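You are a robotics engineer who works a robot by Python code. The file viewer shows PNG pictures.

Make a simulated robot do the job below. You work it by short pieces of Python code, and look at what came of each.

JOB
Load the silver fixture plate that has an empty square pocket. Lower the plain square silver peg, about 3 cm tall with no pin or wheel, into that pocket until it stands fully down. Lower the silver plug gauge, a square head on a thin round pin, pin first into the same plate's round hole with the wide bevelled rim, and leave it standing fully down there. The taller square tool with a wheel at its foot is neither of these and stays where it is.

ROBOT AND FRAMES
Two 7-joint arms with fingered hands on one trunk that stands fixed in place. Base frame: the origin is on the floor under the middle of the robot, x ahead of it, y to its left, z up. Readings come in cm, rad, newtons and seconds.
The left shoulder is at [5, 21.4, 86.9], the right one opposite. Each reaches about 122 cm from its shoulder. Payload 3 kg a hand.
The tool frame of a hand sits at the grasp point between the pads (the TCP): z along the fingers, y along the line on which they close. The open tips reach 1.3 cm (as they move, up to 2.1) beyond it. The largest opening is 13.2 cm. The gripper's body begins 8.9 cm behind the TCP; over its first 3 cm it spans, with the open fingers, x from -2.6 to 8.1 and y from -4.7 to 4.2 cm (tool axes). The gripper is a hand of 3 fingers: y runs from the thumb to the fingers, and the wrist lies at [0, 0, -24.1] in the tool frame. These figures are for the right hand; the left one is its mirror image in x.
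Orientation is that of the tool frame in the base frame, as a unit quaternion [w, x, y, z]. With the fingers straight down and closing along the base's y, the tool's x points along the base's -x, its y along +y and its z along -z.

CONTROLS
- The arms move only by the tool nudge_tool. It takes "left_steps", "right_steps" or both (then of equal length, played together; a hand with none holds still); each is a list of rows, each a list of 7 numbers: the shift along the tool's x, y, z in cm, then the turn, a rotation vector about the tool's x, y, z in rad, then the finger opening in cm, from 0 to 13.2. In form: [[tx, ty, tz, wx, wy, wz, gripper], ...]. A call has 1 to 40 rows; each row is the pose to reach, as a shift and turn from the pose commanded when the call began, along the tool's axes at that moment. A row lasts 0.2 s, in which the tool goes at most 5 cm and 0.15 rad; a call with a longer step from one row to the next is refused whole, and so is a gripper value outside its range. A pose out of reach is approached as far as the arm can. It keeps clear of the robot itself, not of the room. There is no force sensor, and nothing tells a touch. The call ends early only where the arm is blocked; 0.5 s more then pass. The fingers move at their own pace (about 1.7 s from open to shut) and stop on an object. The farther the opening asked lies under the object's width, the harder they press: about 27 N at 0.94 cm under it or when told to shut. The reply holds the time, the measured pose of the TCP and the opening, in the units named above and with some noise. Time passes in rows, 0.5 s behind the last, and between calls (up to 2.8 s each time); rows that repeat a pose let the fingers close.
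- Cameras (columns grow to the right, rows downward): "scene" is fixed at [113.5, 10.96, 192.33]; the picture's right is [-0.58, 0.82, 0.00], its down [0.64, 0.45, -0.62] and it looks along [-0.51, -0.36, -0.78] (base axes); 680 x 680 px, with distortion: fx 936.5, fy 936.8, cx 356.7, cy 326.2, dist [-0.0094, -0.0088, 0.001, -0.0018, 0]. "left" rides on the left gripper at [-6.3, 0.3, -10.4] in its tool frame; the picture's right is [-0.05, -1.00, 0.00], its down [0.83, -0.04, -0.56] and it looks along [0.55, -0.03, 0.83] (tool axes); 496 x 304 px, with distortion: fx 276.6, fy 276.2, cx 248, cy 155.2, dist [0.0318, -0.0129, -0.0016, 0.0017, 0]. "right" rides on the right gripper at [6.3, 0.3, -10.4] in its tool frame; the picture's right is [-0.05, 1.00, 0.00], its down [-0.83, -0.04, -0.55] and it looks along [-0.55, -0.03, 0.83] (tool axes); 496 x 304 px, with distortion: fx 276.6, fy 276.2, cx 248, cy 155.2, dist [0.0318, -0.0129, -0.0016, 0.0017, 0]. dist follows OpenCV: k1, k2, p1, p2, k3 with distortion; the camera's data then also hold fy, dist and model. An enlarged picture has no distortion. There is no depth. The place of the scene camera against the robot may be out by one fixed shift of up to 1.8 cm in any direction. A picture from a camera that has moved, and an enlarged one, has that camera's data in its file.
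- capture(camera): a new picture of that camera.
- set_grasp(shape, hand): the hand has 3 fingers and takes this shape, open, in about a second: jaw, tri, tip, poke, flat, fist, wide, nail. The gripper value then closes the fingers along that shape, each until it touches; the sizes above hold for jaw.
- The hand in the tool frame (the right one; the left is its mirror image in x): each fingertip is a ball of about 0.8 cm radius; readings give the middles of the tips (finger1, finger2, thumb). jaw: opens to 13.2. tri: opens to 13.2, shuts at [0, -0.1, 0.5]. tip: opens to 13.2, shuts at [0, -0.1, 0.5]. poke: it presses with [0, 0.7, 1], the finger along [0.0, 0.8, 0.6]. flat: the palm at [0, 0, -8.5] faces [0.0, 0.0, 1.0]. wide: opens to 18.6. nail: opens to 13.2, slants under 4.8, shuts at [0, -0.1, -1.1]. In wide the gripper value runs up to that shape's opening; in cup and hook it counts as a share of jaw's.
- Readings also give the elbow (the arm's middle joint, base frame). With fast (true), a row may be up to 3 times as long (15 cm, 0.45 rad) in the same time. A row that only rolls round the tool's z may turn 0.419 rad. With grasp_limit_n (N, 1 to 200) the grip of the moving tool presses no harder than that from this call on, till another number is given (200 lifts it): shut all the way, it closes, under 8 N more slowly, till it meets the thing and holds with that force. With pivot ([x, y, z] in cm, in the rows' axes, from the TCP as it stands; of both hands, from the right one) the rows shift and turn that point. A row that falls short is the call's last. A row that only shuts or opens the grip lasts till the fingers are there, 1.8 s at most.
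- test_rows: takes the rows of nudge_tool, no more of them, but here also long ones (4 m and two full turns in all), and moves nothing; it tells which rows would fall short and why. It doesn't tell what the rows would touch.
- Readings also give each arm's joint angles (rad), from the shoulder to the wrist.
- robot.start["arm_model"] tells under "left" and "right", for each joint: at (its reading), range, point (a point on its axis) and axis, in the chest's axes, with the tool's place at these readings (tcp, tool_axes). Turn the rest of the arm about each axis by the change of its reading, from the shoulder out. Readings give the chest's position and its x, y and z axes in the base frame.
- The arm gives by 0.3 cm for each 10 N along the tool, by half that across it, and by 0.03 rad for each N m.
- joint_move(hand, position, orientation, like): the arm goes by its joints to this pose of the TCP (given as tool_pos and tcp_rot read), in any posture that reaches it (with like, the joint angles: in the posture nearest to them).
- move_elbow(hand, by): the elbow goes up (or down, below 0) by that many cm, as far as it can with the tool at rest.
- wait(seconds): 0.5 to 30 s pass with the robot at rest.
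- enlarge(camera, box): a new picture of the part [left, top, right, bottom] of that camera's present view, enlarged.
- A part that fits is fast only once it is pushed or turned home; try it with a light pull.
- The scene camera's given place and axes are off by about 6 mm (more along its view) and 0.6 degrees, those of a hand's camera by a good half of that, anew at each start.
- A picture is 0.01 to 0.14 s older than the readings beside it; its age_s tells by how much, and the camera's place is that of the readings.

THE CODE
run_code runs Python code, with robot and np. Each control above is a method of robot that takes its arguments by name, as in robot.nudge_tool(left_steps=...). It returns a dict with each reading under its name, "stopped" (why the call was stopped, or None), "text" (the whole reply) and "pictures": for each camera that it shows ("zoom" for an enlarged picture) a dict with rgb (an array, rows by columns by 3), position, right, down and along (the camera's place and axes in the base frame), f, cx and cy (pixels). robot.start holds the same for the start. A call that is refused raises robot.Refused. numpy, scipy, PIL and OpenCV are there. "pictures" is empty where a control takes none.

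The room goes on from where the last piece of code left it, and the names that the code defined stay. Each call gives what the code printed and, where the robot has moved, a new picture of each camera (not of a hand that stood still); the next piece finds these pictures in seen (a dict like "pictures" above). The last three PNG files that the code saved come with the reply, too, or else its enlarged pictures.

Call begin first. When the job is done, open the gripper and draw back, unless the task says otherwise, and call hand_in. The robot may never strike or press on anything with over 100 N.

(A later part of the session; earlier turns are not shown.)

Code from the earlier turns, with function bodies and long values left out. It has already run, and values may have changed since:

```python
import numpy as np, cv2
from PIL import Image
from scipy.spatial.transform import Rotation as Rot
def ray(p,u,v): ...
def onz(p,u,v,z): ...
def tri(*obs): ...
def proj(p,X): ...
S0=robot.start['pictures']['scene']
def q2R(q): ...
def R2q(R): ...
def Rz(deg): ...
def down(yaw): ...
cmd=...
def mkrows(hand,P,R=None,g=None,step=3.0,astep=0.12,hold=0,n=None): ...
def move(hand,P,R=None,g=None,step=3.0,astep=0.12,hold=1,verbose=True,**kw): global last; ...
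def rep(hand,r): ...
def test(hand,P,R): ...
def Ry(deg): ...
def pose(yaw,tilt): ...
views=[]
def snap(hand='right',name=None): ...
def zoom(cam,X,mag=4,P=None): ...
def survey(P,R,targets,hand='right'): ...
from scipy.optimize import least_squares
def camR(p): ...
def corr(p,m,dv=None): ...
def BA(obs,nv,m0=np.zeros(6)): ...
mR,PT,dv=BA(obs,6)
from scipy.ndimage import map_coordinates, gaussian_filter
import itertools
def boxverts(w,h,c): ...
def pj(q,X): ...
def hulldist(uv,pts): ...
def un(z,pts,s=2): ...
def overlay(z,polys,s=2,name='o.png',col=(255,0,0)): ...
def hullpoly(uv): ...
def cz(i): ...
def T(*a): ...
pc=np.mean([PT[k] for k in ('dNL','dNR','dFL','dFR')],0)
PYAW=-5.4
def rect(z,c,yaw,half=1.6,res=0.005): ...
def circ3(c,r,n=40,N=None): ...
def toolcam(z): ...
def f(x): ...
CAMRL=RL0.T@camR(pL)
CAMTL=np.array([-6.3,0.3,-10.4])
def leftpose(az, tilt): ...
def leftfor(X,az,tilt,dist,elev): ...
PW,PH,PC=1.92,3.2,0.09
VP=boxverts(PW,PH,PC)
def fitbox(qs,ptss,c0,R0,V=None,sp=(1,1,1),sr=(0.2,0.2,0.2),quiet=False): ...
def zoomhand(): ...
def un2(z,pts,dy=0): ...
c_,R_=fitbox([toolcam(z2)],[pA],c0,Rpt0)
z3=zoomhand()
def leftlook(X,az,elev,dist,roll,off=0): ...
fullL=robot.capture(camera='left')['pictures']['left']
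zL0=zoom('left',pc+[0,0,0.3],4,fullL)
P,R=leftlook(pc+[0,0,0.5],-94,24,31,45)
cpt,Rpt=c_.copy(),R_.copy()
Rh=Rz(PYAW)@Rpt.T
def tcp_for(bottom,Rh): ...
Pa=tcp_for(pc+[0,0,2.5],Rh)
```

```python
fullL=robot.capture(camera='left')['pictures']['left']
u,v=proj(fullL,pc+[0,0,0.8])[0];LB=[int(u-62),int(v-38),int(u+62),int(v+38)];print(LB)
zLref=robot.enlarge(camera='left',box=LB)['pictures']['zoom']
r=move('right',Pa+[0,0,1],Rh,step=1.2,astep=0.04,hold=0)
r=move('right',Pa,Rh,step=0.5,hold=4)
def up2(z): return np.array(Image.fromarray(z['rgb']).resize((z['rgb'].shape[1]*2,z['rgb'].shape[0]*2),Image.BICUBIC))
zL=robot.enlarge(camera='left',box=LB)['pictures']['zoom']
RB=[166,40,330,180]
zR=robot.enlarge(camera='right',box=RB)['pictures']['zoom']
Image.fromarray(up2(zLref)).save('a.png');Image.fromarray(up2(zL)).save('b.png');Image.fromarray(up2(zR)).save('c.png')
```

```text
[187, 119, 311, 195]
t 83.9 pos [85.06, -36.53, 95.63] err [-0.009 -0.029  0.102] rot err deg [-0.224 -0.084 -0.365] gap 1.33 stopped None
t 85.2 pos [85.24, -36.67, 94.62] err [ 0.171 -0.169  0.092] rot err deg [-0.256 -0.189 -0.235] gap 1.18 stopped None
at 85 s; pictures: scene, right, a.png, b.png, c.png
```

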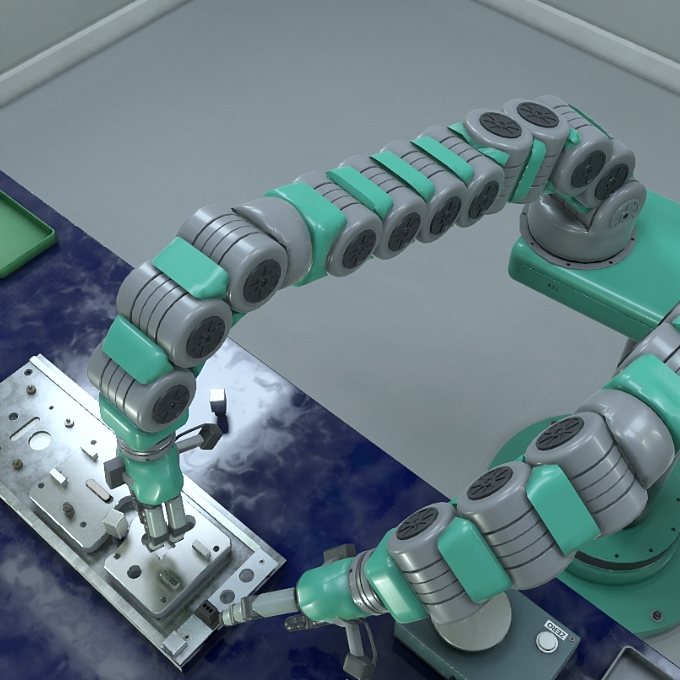

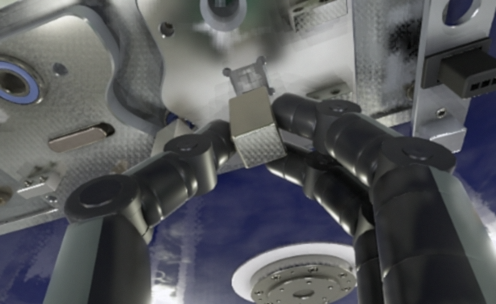

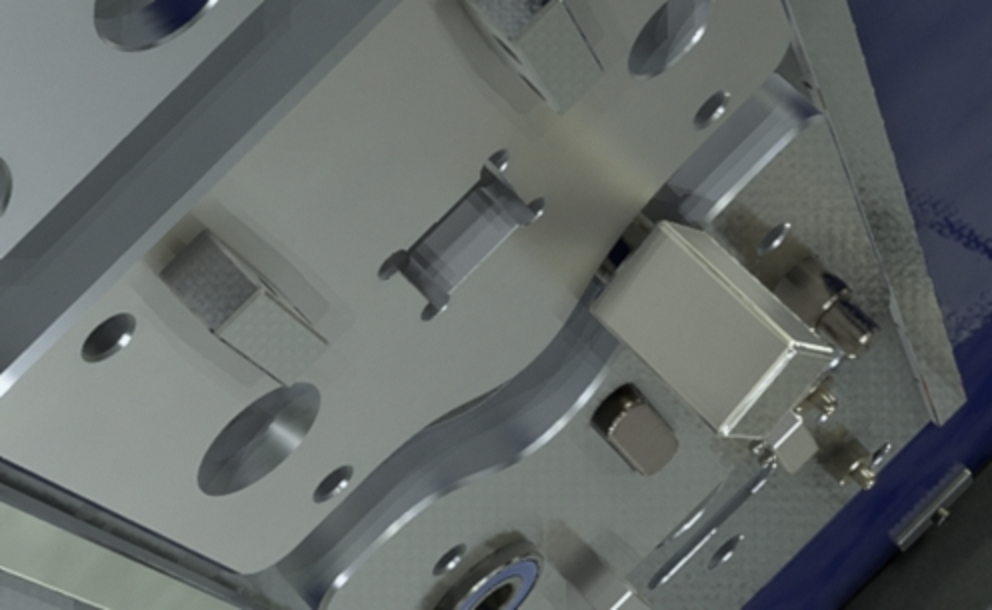

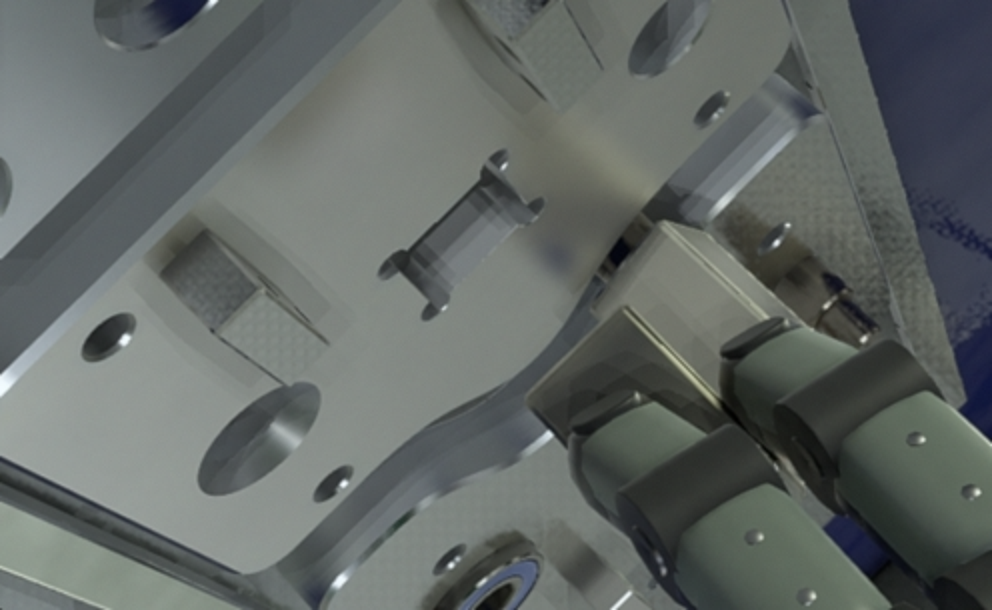

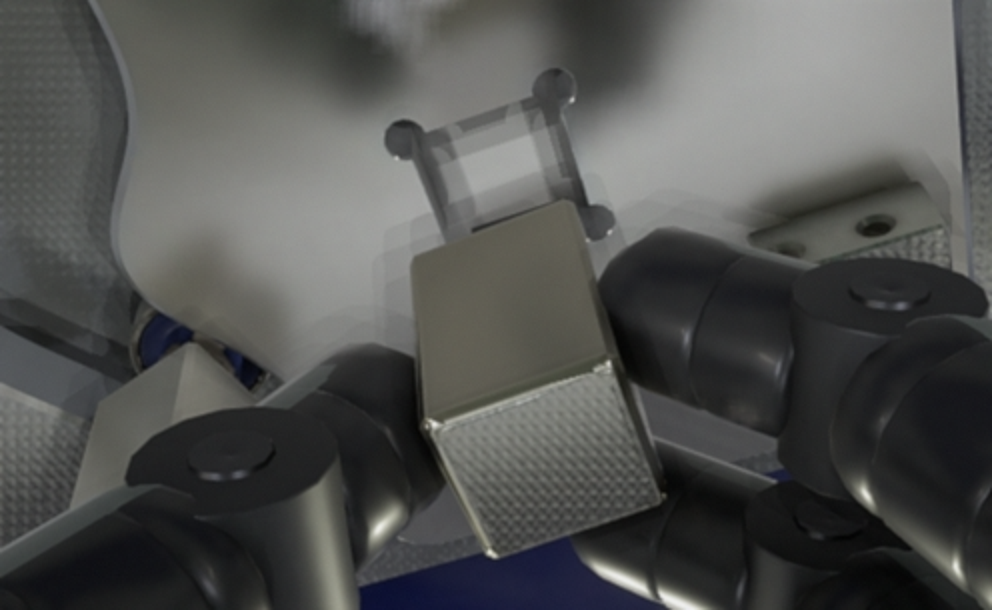

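```python
RP=Rz(PYAW)
PF={k:RP.T@(v-pc) for k,v in PT.items()}
for k in PF: print(k,PF[k])
for k in PF:
    if k[0] in 'dhp' or k=='bev':PF[k][2]=0
D=0.993
PF.update(dNL=np.array([-D,-D,0]),dNR=np.array([-D,D,0]),dFL=np.array([D,-D,0]),dFR=np.array([D,D,0]))
PF['hNR']=PF['hNL']+PF['hFR']-PF['hFL']
PW_={k:pc+RP@v for k,v in PF.items()}
def pnp(z,d,sp=0.3,sr=0.007,quiet=False):
    X=np.array([PW_[k] for k in d]);U=un2(z,list(d.values()))
    def f(x):
        return np.r_[((pj(corr(z,x),X)-U)/0.5).ravel(),x[:3]/sp,x[3:]/sr]
    s=least_squares(f,np.zeros(6),loss='soft_l1')
    if not quiet:print('pnp',s.x[:3],np.degrees(s.x[3:]),'res',s.fun[:-6])
    return s.x
mL=pnp(zLref,dict(dFR=(496,161),dFL=(533,209),dNR=(393,265),dNL=(435,305),bev=(259,438),hNL=(333,483),hNR=(108,337),hFL=(712,108),plain=(671,33)))
qL=corr(zLref,mL)
print(zL['position'],zLref['position'])
qR=corr(zR,mR)
xR=pnp(qR,dict(dNL=(405,139),dNR=(554,89),dFR=(594,220),b2b=(875,226)),sp=0.08,sr=0.002)
qR=corr(qR,xR)
pR=un2(zR,[(412,270),(418,400),(421,425),(481,547),(497,559),(655,507),(665,492),(618,365),(596,280),(573,208),(420,255),(560,200)])
pL=un2(zL,[(527,400),(533,390),(621,309),(631,309),(560,441),(720,393)])
cw0=cmd['right'][0]+cmd['right'][1]@cpt
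cw,Rw=fitbox([qR,qL],[pR,pL],cw0,RP)
print('bottom in plate frame',RP.T@(cw-Rw[:,2]*PH/2-pc))
def platepolys(q):
    out=[(pj(q,circ3(PW_[k],0.27)),(0,255,0)) for k in ('dNL','dNR','dFL','dFR')]
    out.append((pj(q,np.array([PW_[k] for k in ('dNL','dNR','dFR','dFL')])),(0,255,0)))
    out.append((pj(q,circ3(PW_['bev'],1.13)),(0,255,0)))
    return out
overlay(zR,[hullpoly(pj(qR,VP@Rw.T+cw))]+platepolys(qR),name='a.png');overlay(zL,[hullpoly(pj(qL,VP@Rw.T+cw))]+platepolys(qL),name='b.png');
```

```text
b1a [-3.048  3.241  0.725]
b1b [-3.036  4.465  0.71 ]
b2a [1.909 3.293 0.695]
b2b [1.895 4.487 0.713]
bev [-4.064  0.007 -0.048]
dFL [ 0.986 -0.987  0.008]
dFR [0.991 0.989 0.002]
dNL [-0.984 -0.997 -0.012]
dNR [-0.993  0.995  0.002]
hFL [ 4.168 -2.986 -0.004]
hFR [4.168 5.039 0.01 ]
hNL [-4.005 -2.987 -0.012]
plain [ 4.147  0.013 -0.014]
pnp [ 0.042  0.268 -0.041] [-0.527 -0.041  0.423] res [-0.517  1.402 -0.715  1.134 -0.685 -0.946 -0.021  1.092 -0.186  0.621
  0.312 -1.14   0.592 -0.41   0.085  0.005  1.869 -2.77 ]
[ 87.14  -7.9  102.44] [ 87.14  -7.9  102.44]
pnp [ 0.093 -0.125 -0.041] [ 0.035  0.036 -0.017] res [-0.352  0.069  0.431 -0.714  0.382  2.266 -0.311 -0.554]
c [ 84.987 -36.241  93.696] drot [-2.304 -2.123  0.937] sd [0.011 0.007 0.011] [0.259 0.532 0.442] rms px 1.1288451186705133
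bottom in plate frame [-0.046 -0.091  2.745]
at 85 s; pictures: a.png, b.png
```

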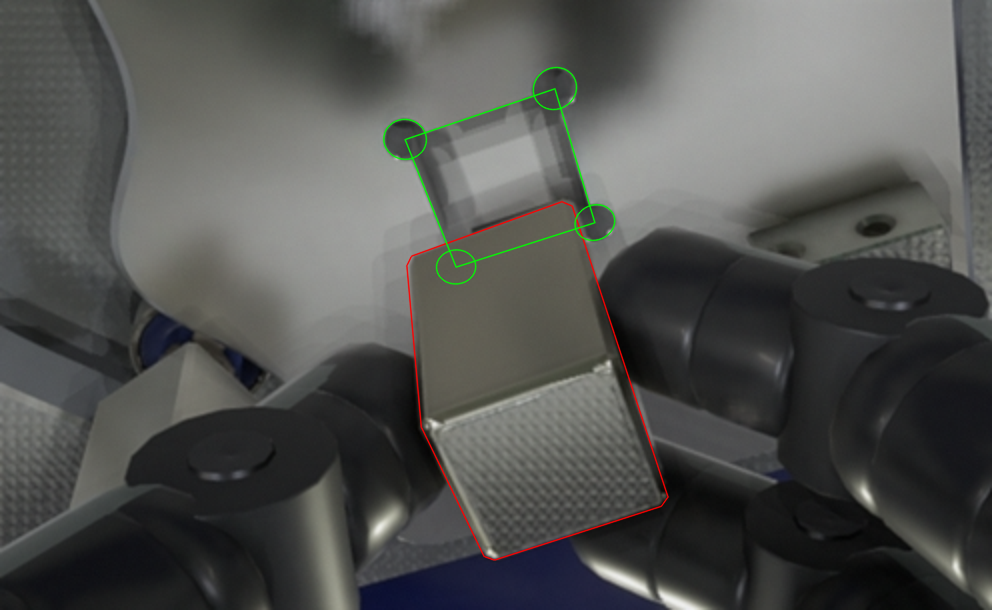

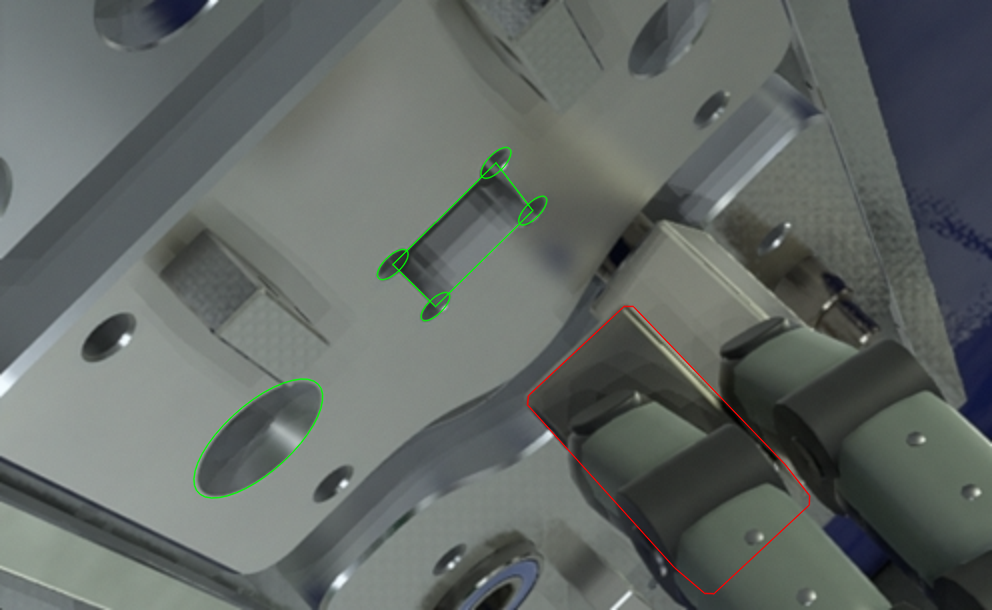

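```python
z4=zoomhand()
r=robot.wait(seconds=4)
z5=zoomhand()
print(r['right_fingertips'],r['right_finger_gap'])
Image.fromarray(np.hstack([up2(z)[50:560,340:740] for z in (z3,z4,z5)])).save('a.png')
u,v=proj(fullL,pc+[0,0,2.0])[0];LB2=[int(u-41),int(v-25),int(u+41),int(v+25)]
zL=robot.enlarge(camera='left',box=LB2)['pictures']['zoom']
Image.fromarray(up2(zL)).save('b.png')
Image.fromarray(up2(z5)).save('c.png')
```

```text
[[1.15, 1.66, 0.64], [-1.2, 1.34, 0.52], [0.01, -1.39, 0.39]] 1.18
at 89 s; pictures: scene, a.png, b.png, c.png
```

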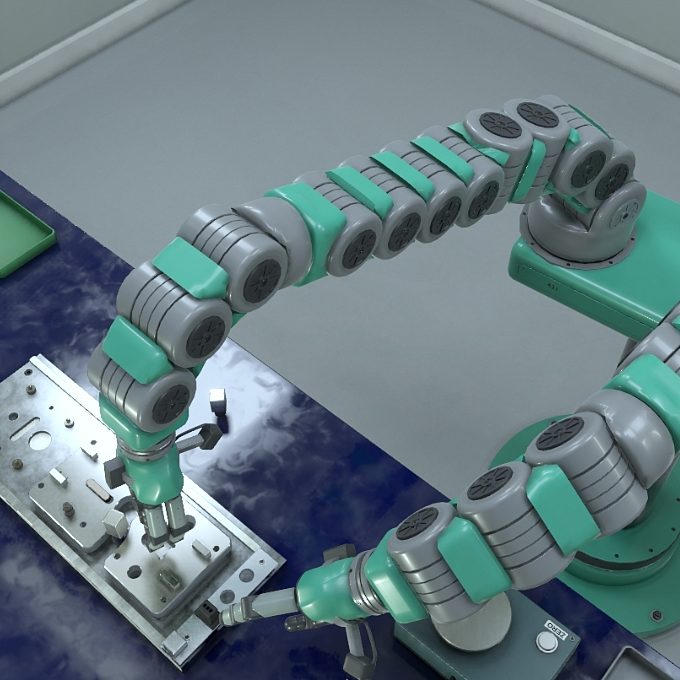

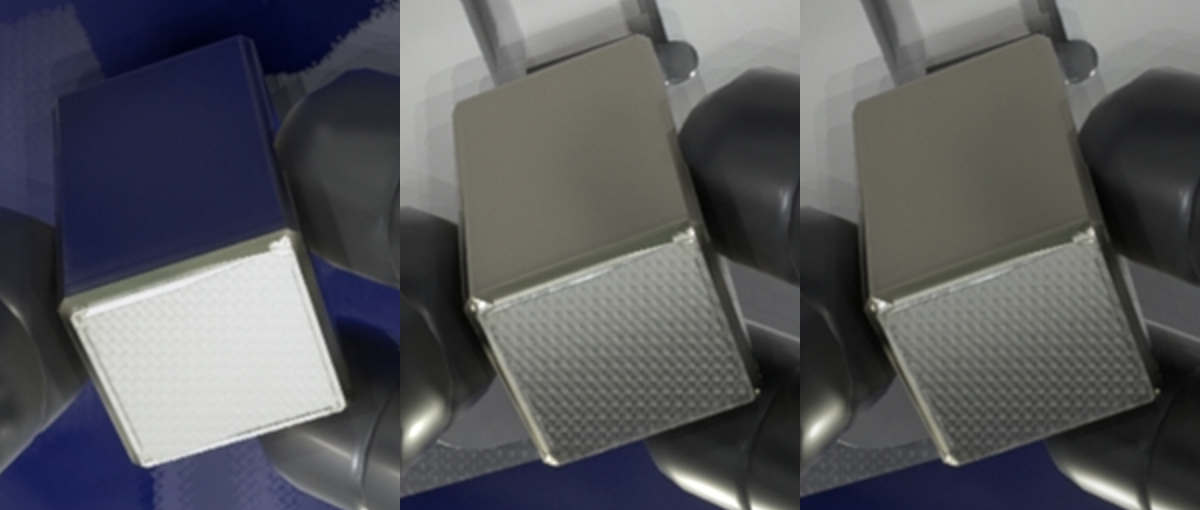

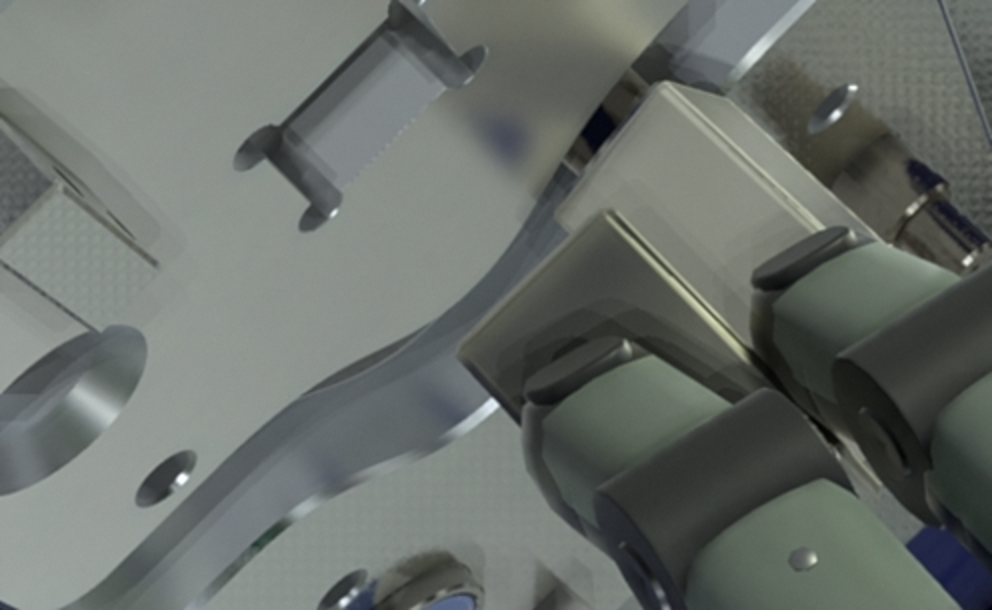

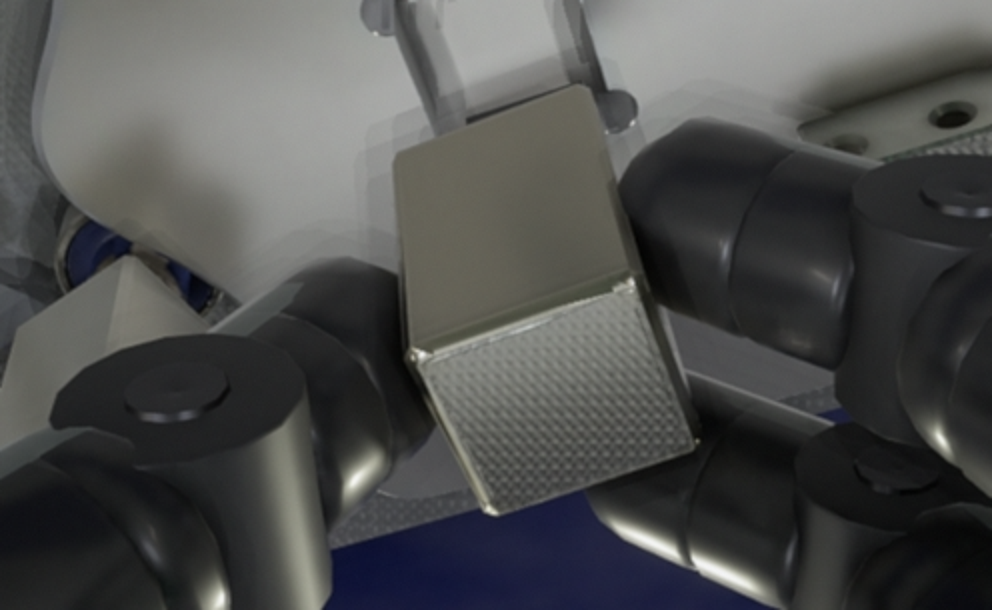

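```python
def snapseg(z,segs,k=2.0,n=6,sig=0.7):
    im=gaussian_filter(z['rgb'].astype(float),(sig,sig,0));out=[]
    for a,b in segs:
        a,b=un2(z,[a,b]);t=(b-a);L=np.linalg.norm(t);t/=L;nn=np.array([-t[1],t[0]])
        ds=np.arange(-k-0.5,k+0.51,0.125)
        for s_ in (np.arange(n)+.5)/n:
            c=a+t*L*s_;ts=np.linspace(-L/n/2,L/n/2,7)
            P=c+ds[:,None,None]*nn+ts[None,:,None]*t
            pr=np.stack([map_coordinates(im[...,ch],[P[...,1],P[...,0]],order=3,mode='nearest').mean(1) for ch in range(3)],1)
            g=np.linalg.norm(pr[8:]-pr[:-8],axis=1);i=np.argmax(g)
            if 0<i<len(g)-1: out.append(c+ds[4+i]*nn)
    return np.array(out)
def dots(im,pts,col=(255,255,0)):
    for p in pts: cv2.circle(im,tuple(np.round(((p+.5)*2-.5)*16).astype(int)),20,col,-1,cv2.LINE_AA,4)
    return im
q5=corr(corr(z5,mR),xR);qL2=corr(zL,mL)
p5=snapseg(z5,[((394,175),(400,262)),((412,368),(478,502)),((505,514),(685,454)),((692,425),(645,290)),((618,182),(592,100)),((405,150),(570,87)),((401,280),(405,345))])
pL2=snapseg(zL,[((466,342),(598,216)),((463,365),(515,421)),((622,214),(750,348))])
def fitfull(qs,ptss,c0,R0,size=None):
    def f(x):
        w,h,c=x[6:9] if size is None else size
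        X=boxverts(w,h,c)@(R0@Rot.from_rotvec(x[3:6]).as_matrix()).T+c0+x[:3]
        return np.r_[np.concatenate([hulldist(pj(q,X),p)/0.4 for q,p in zip(qs,ptss)]),(x[6:9]-[1.9,3.2,0.09])/[0.1,0.1,0.02]]
    s=least_squares(f,np.r_[np.zeros(6),1.9,3.2,0.09],loss='soft_l1');sd=np.sqrt(np.diag(np.linalg.inv(s.jac.T@s.jac)))
    R=R0@Rot.from_rotvec(s.x[3:6]).as_matrix();c=c0+s.x[:3];sz=s.x[6:9] if size is None else size
    print('size',sz,'rot in plate',np.degrees(Rot.from_matrix(RP.T@R).as_rotvec()),'bottom',RP.T@(c-R[:,2]*sz[1]/2-pc),'\n sd',sd[:3],np.degrees(sd[3:6]),sd[6:],'rms px',0.4*np.sqrt(np.mean(s.fun[:-3]**2)))
    return c,R,sz
cw,Rw,sz=fitfull([q5,qL2],[p5,pL2],cw,Rw)
V=boxverts(*sz)@Rw.T+cw
Image.fromarray(dots(overlay(z5,[hullpoly(pj(q5,V))]+platepolys(q5),name=None),p5)).save('a.png')
Image.fromarray(dots(overlay(zL,[hullpoly(pj(qL2,V))]+platepolys(qL2),name=None),pL2)).save('b.png')
```

```text
size [1.893 3.208 0.09 ] rot in plate [-2.424 -1.446  2.146] bottom [-0.056 -0.063  2.747] 
 sd [0.007 0.006 0.007] [0.195 0.315 0.259] [0.005 0.027 0.016] rms px 0.5298287125392049
at 89 s; pictures: a.png, b.png
```

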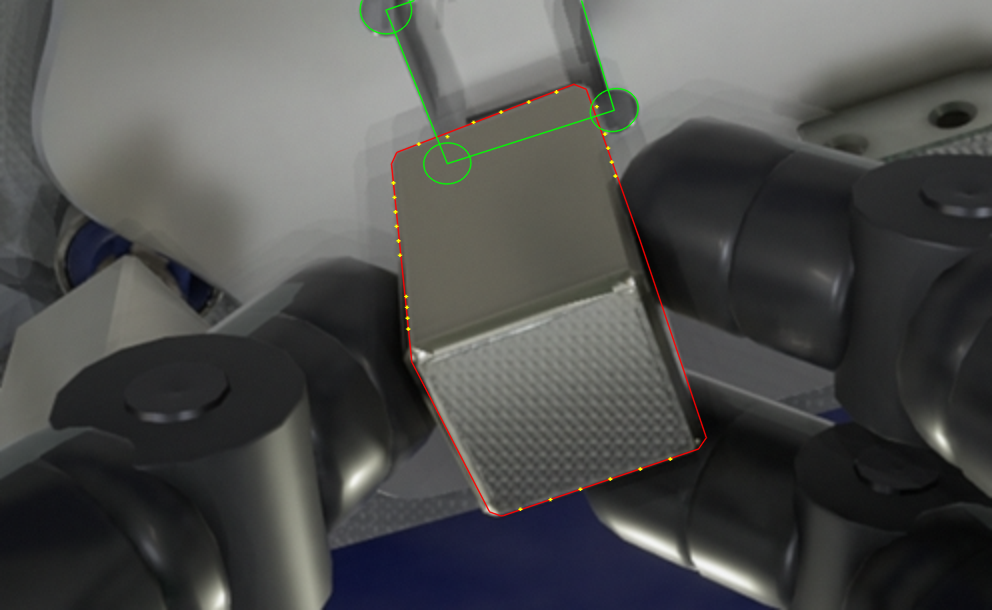

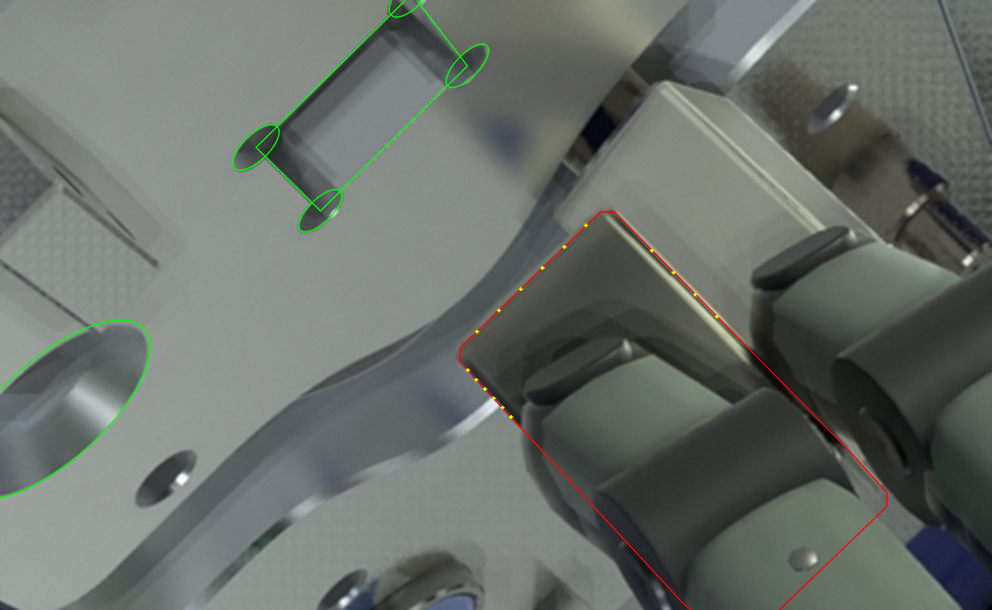

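```python
p5b=np.vstack([p5,un2(z5,[(418,383),(449,446),(477,503),(699,436),(682,386)])])
cw,Rw,sz=fitfull([q5,qL2],[p5b,pL2],cw,Rw)
PW,PH,PC=sz;VP=boxverts(*sz)
def correct(cw,Rw,target_bottom,Rt=RP,rot=True,H=None):
    H=H or PH
    b=cw-Rw[:,2]*H/2
    dR=Rt@Rw.T if rot else np.eye(3)
    P,R,g=cmd['right']
    return np.array(target_bottom)+dR@(P-b),dR@R
Pn,Rn=correct(cw,Rw,pc+[0,0,0.8]);print(Pn,Rn[:,2])
t=test('right',Pn,Rn);print(t)
if t.startswith('every'):
    r=move('right',Pn,Rn,step=0.4,astep=0.01,hold=4)
    print(r['right_joint angles'])
u,v=proj(fullL,pc+[0,0,0.8])[0];LB2=[int(u-41),int(v-25),int(u+41),int(v+25)]
def look(RB=[178,58,318,174]):
    zL=robot.enlarge(camera='left',box=LB2)['pictures']['zoom']
    zR=robot.enlarge(camera='right',box=RB)['pictures']['zoom']
    Image.fromarray(up2(zR)).save('a.png');Image.fromarray(up2(zL)).save('b.png')
    return zR,zL
zR,zL=look()
```

```text
size [1.894 3.296 0.142] rot in plate [-1.855 -1.084  1.488] bottom [-0.07  -0.073  2.713] 
 sd [0.007 0.004 0.008] [0.163 0.292 0.295] [0.005 0.03  0.019] rms px 0.6270215090317446
[ 85.177 -36.521  92.606] [ 0.15   0.039 -0.988]
every row is in reach
right fingertips at the last pose, as now bent (base frame): [[84.8, -34.7, 92.1], [86.9, -35.9, 92.5], [84.8, -37.9, 92.2]]
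t 91.1 pos [85.3, -36.65, 92.69] err [ 0.123 -0.129  0.084] rot err deg [-0.168 -0.14  -0.198] gap 1.18 stopped None
[0.361, 0.44, -0.093, -0.024, 0.11, 0.59, -1.335]
at 91 s; pictures: scene, right, a.png, b.png
```

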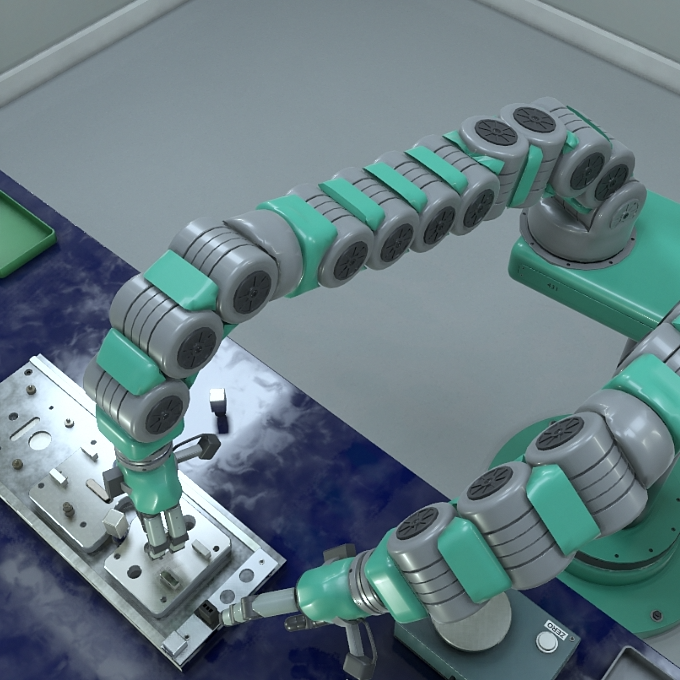

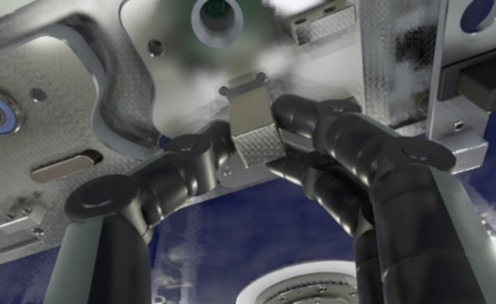

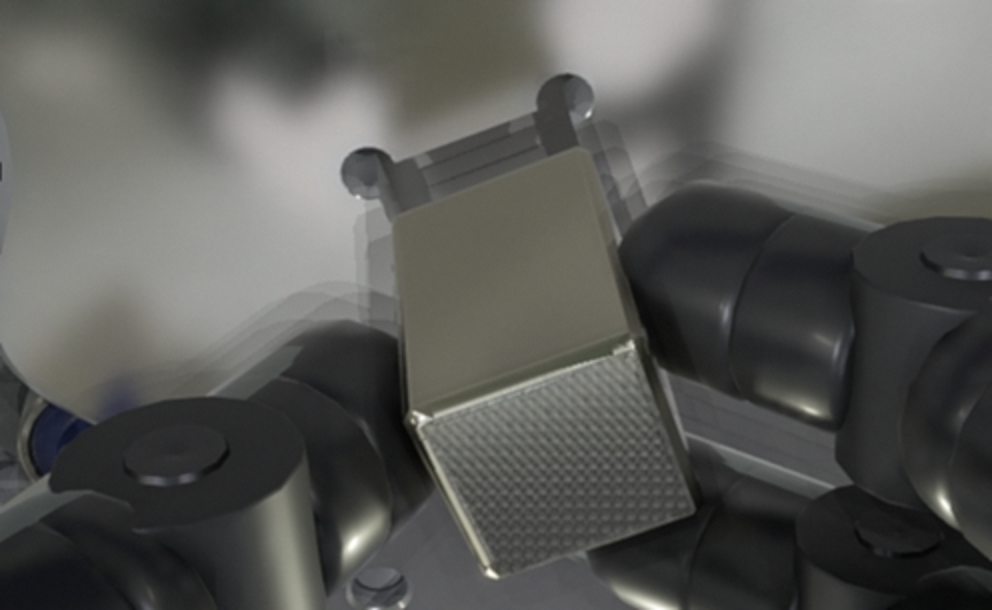

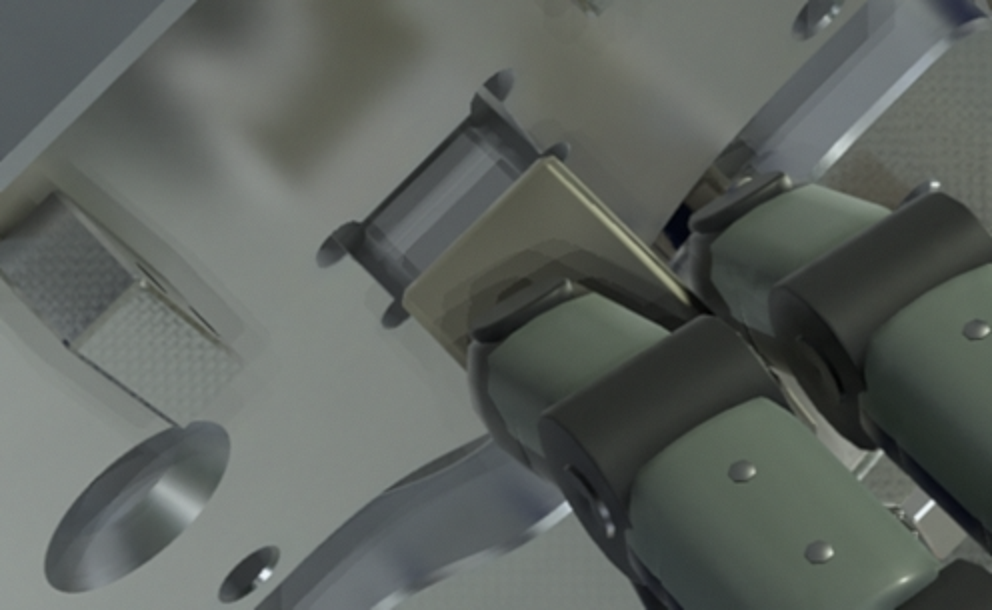

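```python
zW=robot.enlarge(camera='right',box=[135,0,345,128])['pictures']['zoom']
qW=corr(zW,mR)
def snapcirc(z,q,c,r,k=3.0,n=24,arc=(0,360),sig=0.7):
    im=gaussian_filter(z['rgb'].astype(float),(sig,sig,0));out=[];H,W=im.shape[:2]
    for a in np.radians(np.linspace(arc[0],arc[1],n,endpoint=False)):
        e=RP@np.array([np.cos(a),np.sin(a),0]);t=RP@np.array([-np.sin(a),np.cos(a),0])
        p=pj(q,c+r*e)[0];tt=pj(q,c+r*e+0.01*t)[0]-p;tt/=np.linalg.norm(tt);nn=np.array([-tt[1],tt[0]])
        if not(5<p[0]<W-5 and 5<p[1]<H-5):continue
        ds=np.arange(-k-0.5,k+0.51,0.125);P=p+ds[:,None,None]*nn+np.linspace(-1,1,3)[None,:,None]*tt
        pr=np.stack([map_coordinates(im[...,ch],[P[...,1],P[...,0]],order=3,mode='nearest').mean(1) for ch in range(3)],1)
        g=np.linalg.norm(pr[8:]-pr[:-8],axis=1);i=np.argmax(g)
        if 0<i<len(g)-1 and g[i]>5: out.append(p+ds[4+i]*nn)
    return np.array(out).reshape(-1,2)
def planept(q,U,z0):
    d=np.stack([(U[:,0]-q['cx'])/q['f'],(U[:,1]-q['cy'])/q['f'],np.ones(len(U))],1)@camR(q).T
    return q['position']+d*((z0-q['position'][2])/d[:,2])[:,None]
# refine the round features from the survey views
for k,r0 in (('bev',1.10),('hNL',0.38),('hFL',0.38),('plain',0.86),('dNL',0.27),('dNR',0.27)):
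    for i in range(5):
        q=cz(i);arc={'dNL':(100,350),'dNR':(10,260)}.get(k,(0,360))
        U=snapcirc(views[i]['z'][0],q,PW_[k],r0,arc=arc)
        if len(U)<14:continue
        X=(planept(q,U,pc[2])-pc)@RP
        s=least_squares(lambda x:(np.hypot(X[:,0]-x[0],X[:,1]-x[1])-x[2])/0.01,np.r_[PF[k][:2],r0],loss='soft_l1')
        print(k,i,len(U),s.x,np.median(abs(s.fun)))
overlay(zW,platepolys(qW)+[(pj(qW,circ3(PW_['hNL'],0.38)),(0,255,0))],name='c.png');
```

```text
bev 1 19 [-4.059 -0.008  1.085] 0.2325899283667665
hNL 1 19 [-4.049 -2.936  0.34 ] 0.691918463079616
hNL 4 14 [-4.017 -2.989  0.393] 0.10265748234108418
hFL 0 24 [ 4.102 -2.977  0.332] 0.22797496317574772
hFL 1 24 [ 4.163 -2.982  0.381] 1.0018734892155101
hFL 2 22 [ 4.126 -3.006  0.338] 0.4805335997060872
hFL 3 22 [ 4.131 -2.976  0.337] 0.30810339026370037
hFL 4 24 [ 4.105 -2.971  0.333] 0.30090164284730936
plain 0 22 [4.162 0.013 0.854] 0.6184392492490365
plain 1 24 [4.125 0.014 0.814] 1.794447918618225
plain 2 24 [4.142 0.004 0.822] 2.142513437652871
plain 3 24 [4.18  0.012 0.837] 1.078995160492685
plain 4 24 [4.16  0.018 0.854] 0.4950043224980938
dNL 0 23 [-0.996 -0.993  0.265] 0.5074479414344302
dNL 1 24 [-0.993 -0.987  0.262] 0.17112557956005803
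dNL 2 24 [-0.989 -0.993  0.263] 0.20033204228543933
dNL 3 24 [-0.982 -0.99   0.269] 0.19590960937433677
dNL 4 21 [-1.    -0.978  0.253] 0.2569805770894995
dNR 0 20 [-0.997  0.98   0.258] 0.20011600666400842
dNR 1 24 [-0.993  0.988  0.26 ] 0.2482528903386544
dNR 2 24 [-0.989  0.985  0.269] 0.3120721364493678
dNR 3 24 [-0.983  0.983  0.273] 0.18289459667914787
dNR 4 23 [-1.     0.978  0.253] 0.18187912227696224
at 91 s; pictures: c.png
```

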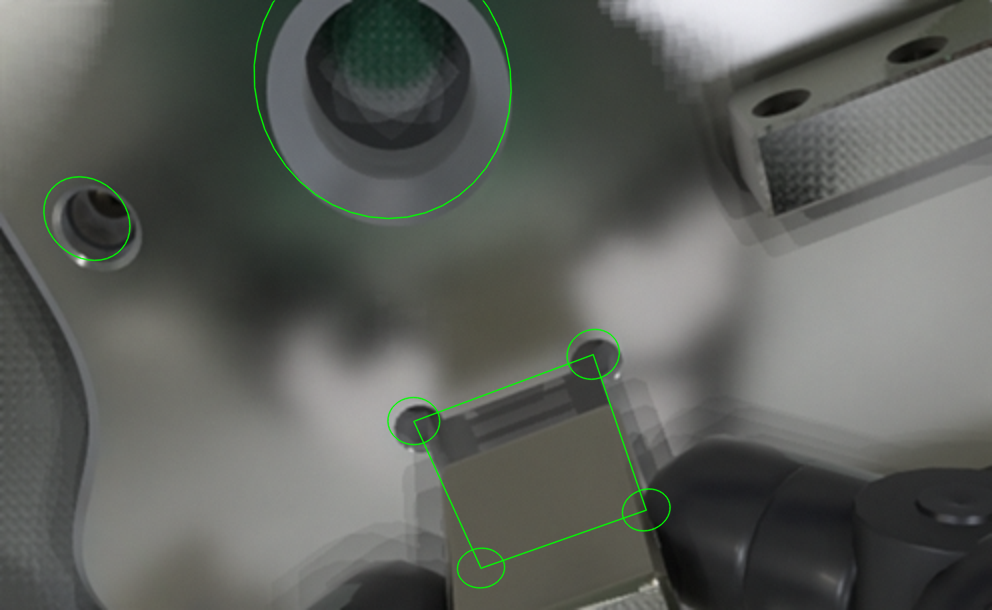

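```python
D=0.988
PF.update(dNL=np.array([-D,-D,0]),dNR=np.array([-D,D,0]),dFL=np.array([D,-D,0]),dFR=np.array([D,D,0]),bev=np.array([-4.06,-0.0,0]),hNL=np.array([-4.015,-2.988,0]))
PF['hNR']=PF['hNL']+PF['hFR']-PF['hFL']
PW_={k:pc+RP@v for k,v in PF.items()}
CIR=dict(dNL=(0.262,(110,340)),dNR=(0.262,(20,250)),dFL=(0.262,(200,430)),dFR=(0.262,(-70,160)),bev=(1.085,(0,360)),hNL=(0.39,(0,360)),hNR=(0.39,(0,360)),hFL=(0.39,(0,360)),plain=(0.86,(0,360)))
def lock(zs,keys,x0,sp=0.1,sr=0.003,ks=(4,2,1.5),base=None):
    x=np.array(x0,float)
    for k_ in ks:
        ob=[]
        for z,kk in zip(zs,keys):
            q=corr(corr(z,base),x)
            for k in kk:
                U=snapcirc(z,q,PW_[k],CIR[k][0],k=k_,arc=CIR[k][1])
                if len(U):ob.append((corr(z,base),k,U))
        def f(x):
            res=[]
            for z,k,U in ob:
                q=corr(z,x);X=planept(q,U,pc[2])-PW_[k];rr=np.linalg.norm(X,axis=1)
                Y=PW_[k]+X*(CIR[k][0]/rr)[:,None];tt=pj(q,Y+np.cross([0,0,1],X)*0.01)-pj(q,Y);tt/=np.linalg.norm(tt,axis=1)[:,None]
                d=U-pj(q,Y);res.append((d[:,0]*tt[:,1]-d[:,1]*tt[:,0])/0.5)
            return np.r_[np.concatenate(res),x[:3]/sp,x[3:]/sr]
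        s=least_squares(f,x,loss='cauchy');x=s.x
    print('lock',x[:3],np.degrees(x[3:]),'n',len(s.fun)-6,'med px',np.median(abs(s.fun[:-6]))*.5)
    return x
x0=pnp(qW,dict(dNL=(417,427),dNR=(596,362),hNL=(97,227),b1a=(781,103),b1b=(917,50)),sp=0.1,sr=0.002)
xR=lock([zW,zR],[['dNL','dNR','bev','hNL'],['dNL','dNR']],x0,base=mR)
qR=corr(corr(zR,mR),xR)
mL=lock([zLref,zL],[['dNL','dNR','dFL','dFR','bev','hNL','hNR','hFL'],['dNR','dFR','bev','hNL']],mL,sp=0.3,sr=0.007,base=np.zeros(6),ks=(2,1.5))
qL2=corr(zL,mL)
p5=np.vstack([snapseg(zR,[((393,235),(399,325)),((505,576),(685,516)),((618,245),(592,162)),((405,212),(570,149)),((401,342),(405,405))]),un2(zR,[(418,445),(449,508),(477,565),(698,498),(681,448)])])
pL2=snapseg(zL,[((411,287),(538,161)),((408,310),(460,364)),((562,163),(690,294))])
cw,Rw,_=fitfull([qR,qL2],[p5,pL2],pc+[0,0,2.4],RP,size=(1.894,3.27,0.12))
V=boxverts(1.894,3.27,0.12)@Rw.T+cw
Image.fromarray(dots(overlay(zR,[hullpoly(pj(qR,V))]+platepolys(qR),name=None),p5)).save('a.png')
Image.fromarray(dots(overlay(zL,[hullpoly(pj(qL2,V))]+platepolys(qL2),name=None),pL2)).save('b.png')
```

```text
pnp [-0.035 -0.024 -0.196] [-0.006  0.047 -0.155] res [ 1.723  0.26  -1.116  0.486  0.044  0.23  -0.774 -0.633  0.503 -0.275]
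lock [-0.047 -0.181 -0.186] [-0.585  0.032 -0.035] n 131 med px 0.17309267218088528
lock [ 0.077  0.352 -0.18 ] [-0.356 -0.073  0.538] n 266 med px 0.16279022795373654
size (1.894, 3.27, 0.12) rot in plate [-0.313 -1.112 -1.219] bottom [-0.015  0.098  0.763] 
 sd [0.006 0.006 0.006] [0.237 0.274 0.327] [0.1  0.1  0.02] rms px 0.9161862886120012
at 91 s; pictures: a.png, b.png
```

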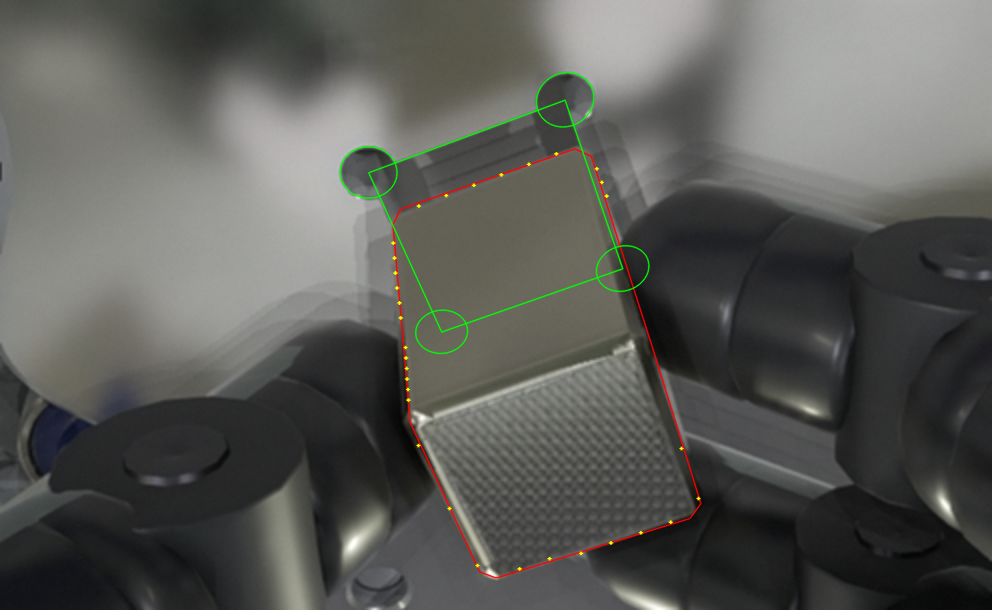

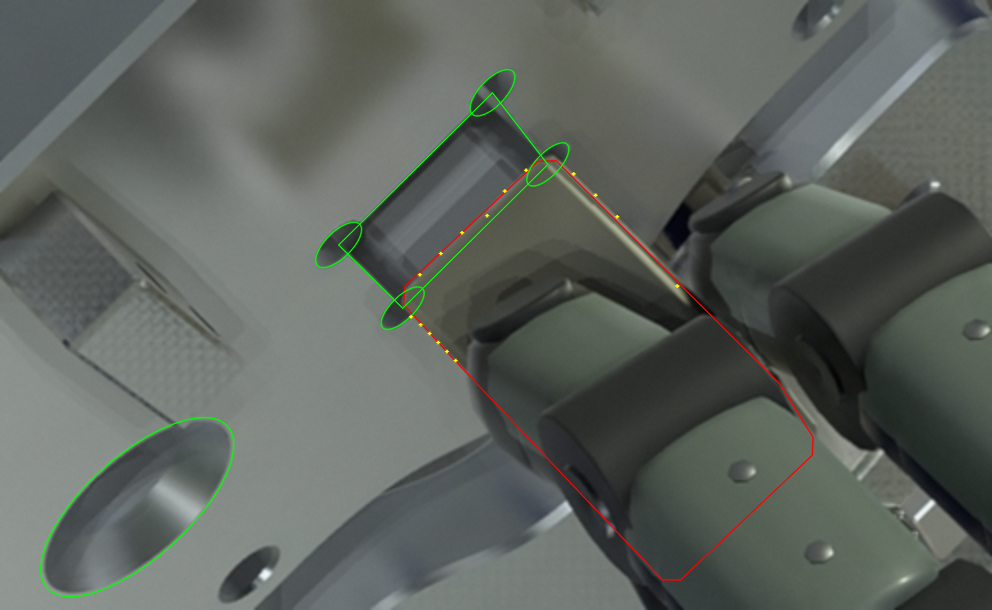

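```python
SZ=(1.894,3.27,0.12);PH=3.27
Rw_=RP@Rot.from_rotvec(np.radians([-0.2,-0.8,-0.7])).as_matrix()
b=cw-Rw[:,2]*PH/2
Pn,Rn=correct(b+Rw_[:,2]*PH/2,Rw_,pc+[0,0,0.25]);print(Pn-cmd['right'][0])
r=move('right',Pn,Rn,step=0.2,astep=0.005,hold=5)
zR,zL=look()
zW=robot.enlarge(camera='right',box=[135,0,345,128])['pictures']['zoom']
def relock(zW,zR,keysW,keysR,x0=None):
    # coarse search on the dogbones' places, then fine
    best=None
    im=gaussian_filter(zW['rgb'].astype(float),(1.2,1.2,0));gx=np.gradient(im,axis=1);gy_=np.gradient(im,axis=0);gm=np.sqrt((gx**2+gy_**2).sum(2));gm=np.minimum(gm,12)
    X=np.vstack([PW_[k]+CIR[k][0]*np.stack([np.cos(a),np.sin(a),0*a],1)@RP.T for k in keysW for a in [np.radians(np.linspace(*CIR[k][1],30))]])
    q0=corr(zW,mR)
    for x in itertools.product(np.arange(-0.3,0.301,0.025),np.arange(-0.3,0.301,0.025),np.arange(-0.3,0.301,0.1)):
        q=dict(q0);q['position']=q0['position']+camR(q0)@x if False else q0['position']+q0['right']*x[0]+q0['down']*x[1]+q0['along']*x[2]
        U=pj(q,X);sc=map_coordinates(gm,[U[:,1],U[:,0]],order=1).sum()
        if best is None or sc>best[0]:best=(sc,x)
    return lock([zW,zR],[keysW,keysR],np.r_[best[1],0,0,0],base=mR,ks=(2.5,1.5),sr=0.002)
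xR=relock(zW,zR,['dNL','dNR','bev','hNL'],['dNL','dNR'])
```

```text
[ 0.044 -0.11  -0.516]
t 93.0 pos [85.31, -36.74, 92.21] err [ 0.088 -0.109  0.121] rot err deg [-0.448 -0.124 -0.294] gap 1.18 stopped None
lock [-0.016 -0.23  -0.021] [-0.412  0.047 -0.006] n 131 med px 0.18681006503639186
at 93 s; pictures: scene, right, a.png, b.png
```

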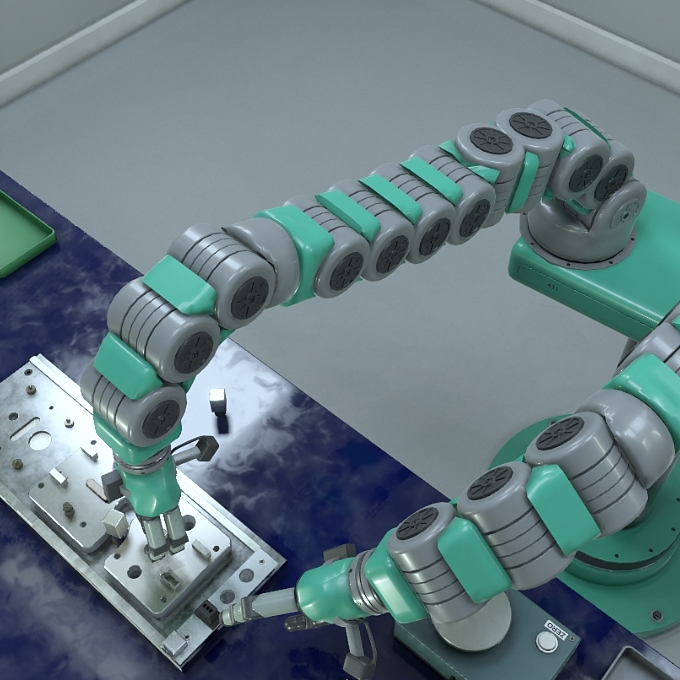

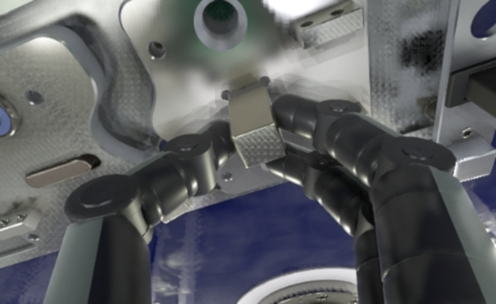

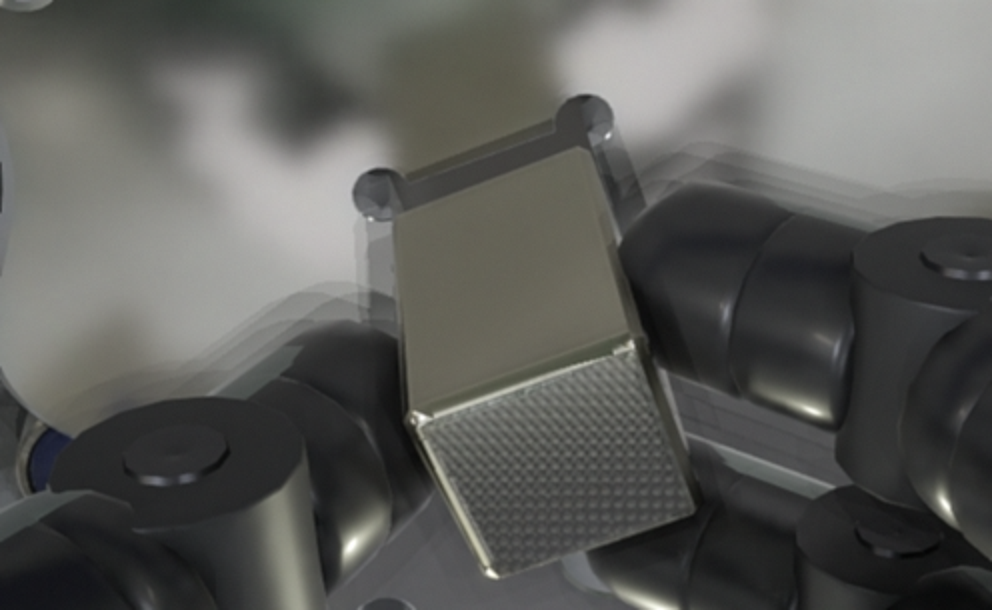

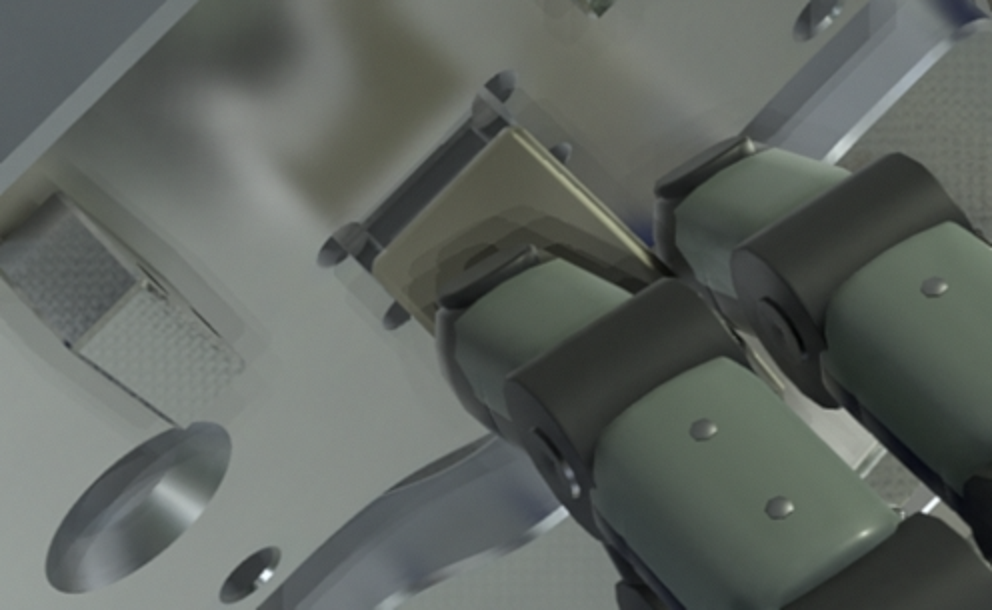

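```python
qR=corr(corr(zR,mR),xR)
mL2=lock([zL],[['dNR','dFR','bev','hNL']],mL,sp=0.3,sr=0.007,base=np.zeros(6),ks=(2,1.5))
qL2=corr(zL,mL2)
pL2=snapseg(zL,[((379,254),(503,131)),((377,278),(428,332)),((525,131),(650,257))])
cw,Rw,_=fitfull([qR,qL2],[p5,pL2],pc+[0,0,1.9],RP,size=SZ)
V=boxverts(*SZ)@Rw.T+cw
Image.fromarray(np.hstack([dots(overlay(zR,[hullpoly(pj(qR,V))]+platepolys(qR),name=None),p5)[:,280:760],dots(overlay(zL,[hullpoly(pj(qL2,V))]+platepolys(qL2),name=None),pL2)[:,260:760]])).save('a.png')
```

```text
lock [ 0.043  0.395 -0.183] [-0.282 -0.019  0.527] n 89 med px 0.11849161934414416
size (1.894, 3.27, 0.12) rot in plate [ 0.136 -0.221  0.121] bottom [-0.022  0.017  0.257] 
 sd [0.006 0.004 0.005] [0.196 0.28  0.417] [0.1  0.1  0.02] rms px 0.9071257507161251
at 93 s; pictures: a.png
```

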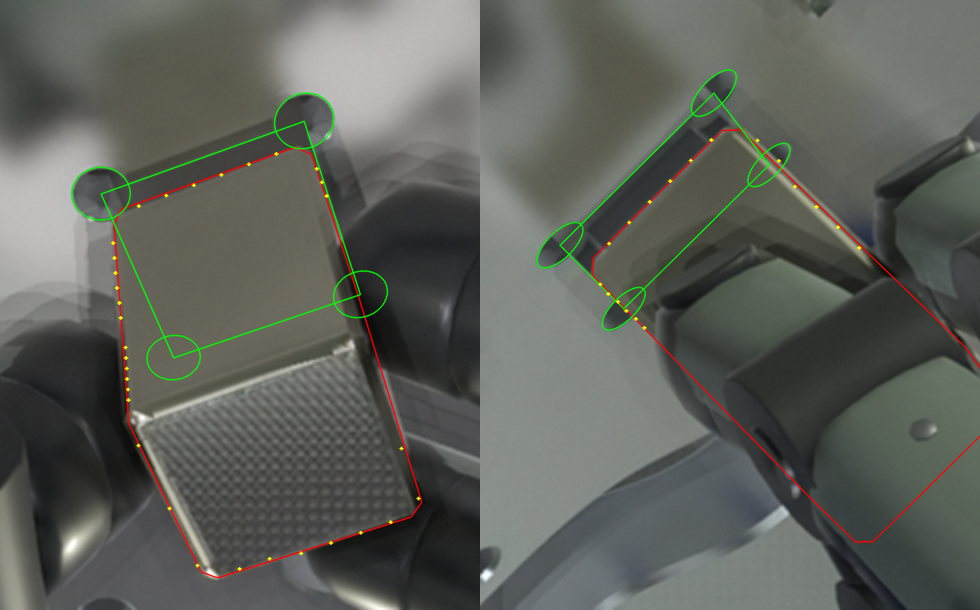

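```python
r=move('right',cmd['right'][0]+RP@np.array([0.015,-0.015,-0.58]),step=0.08,hold=4)
zR,zL=look()
```

```text
t 95.5 pos [85.27, -36.81, 91.87] err [ 0.035 -0.163  0.361] rot err deg [-0.343 -0.149 -0.175] gap 1.19 stopped None
at 96 s; pictures: scene, right, a.png, b.png
```

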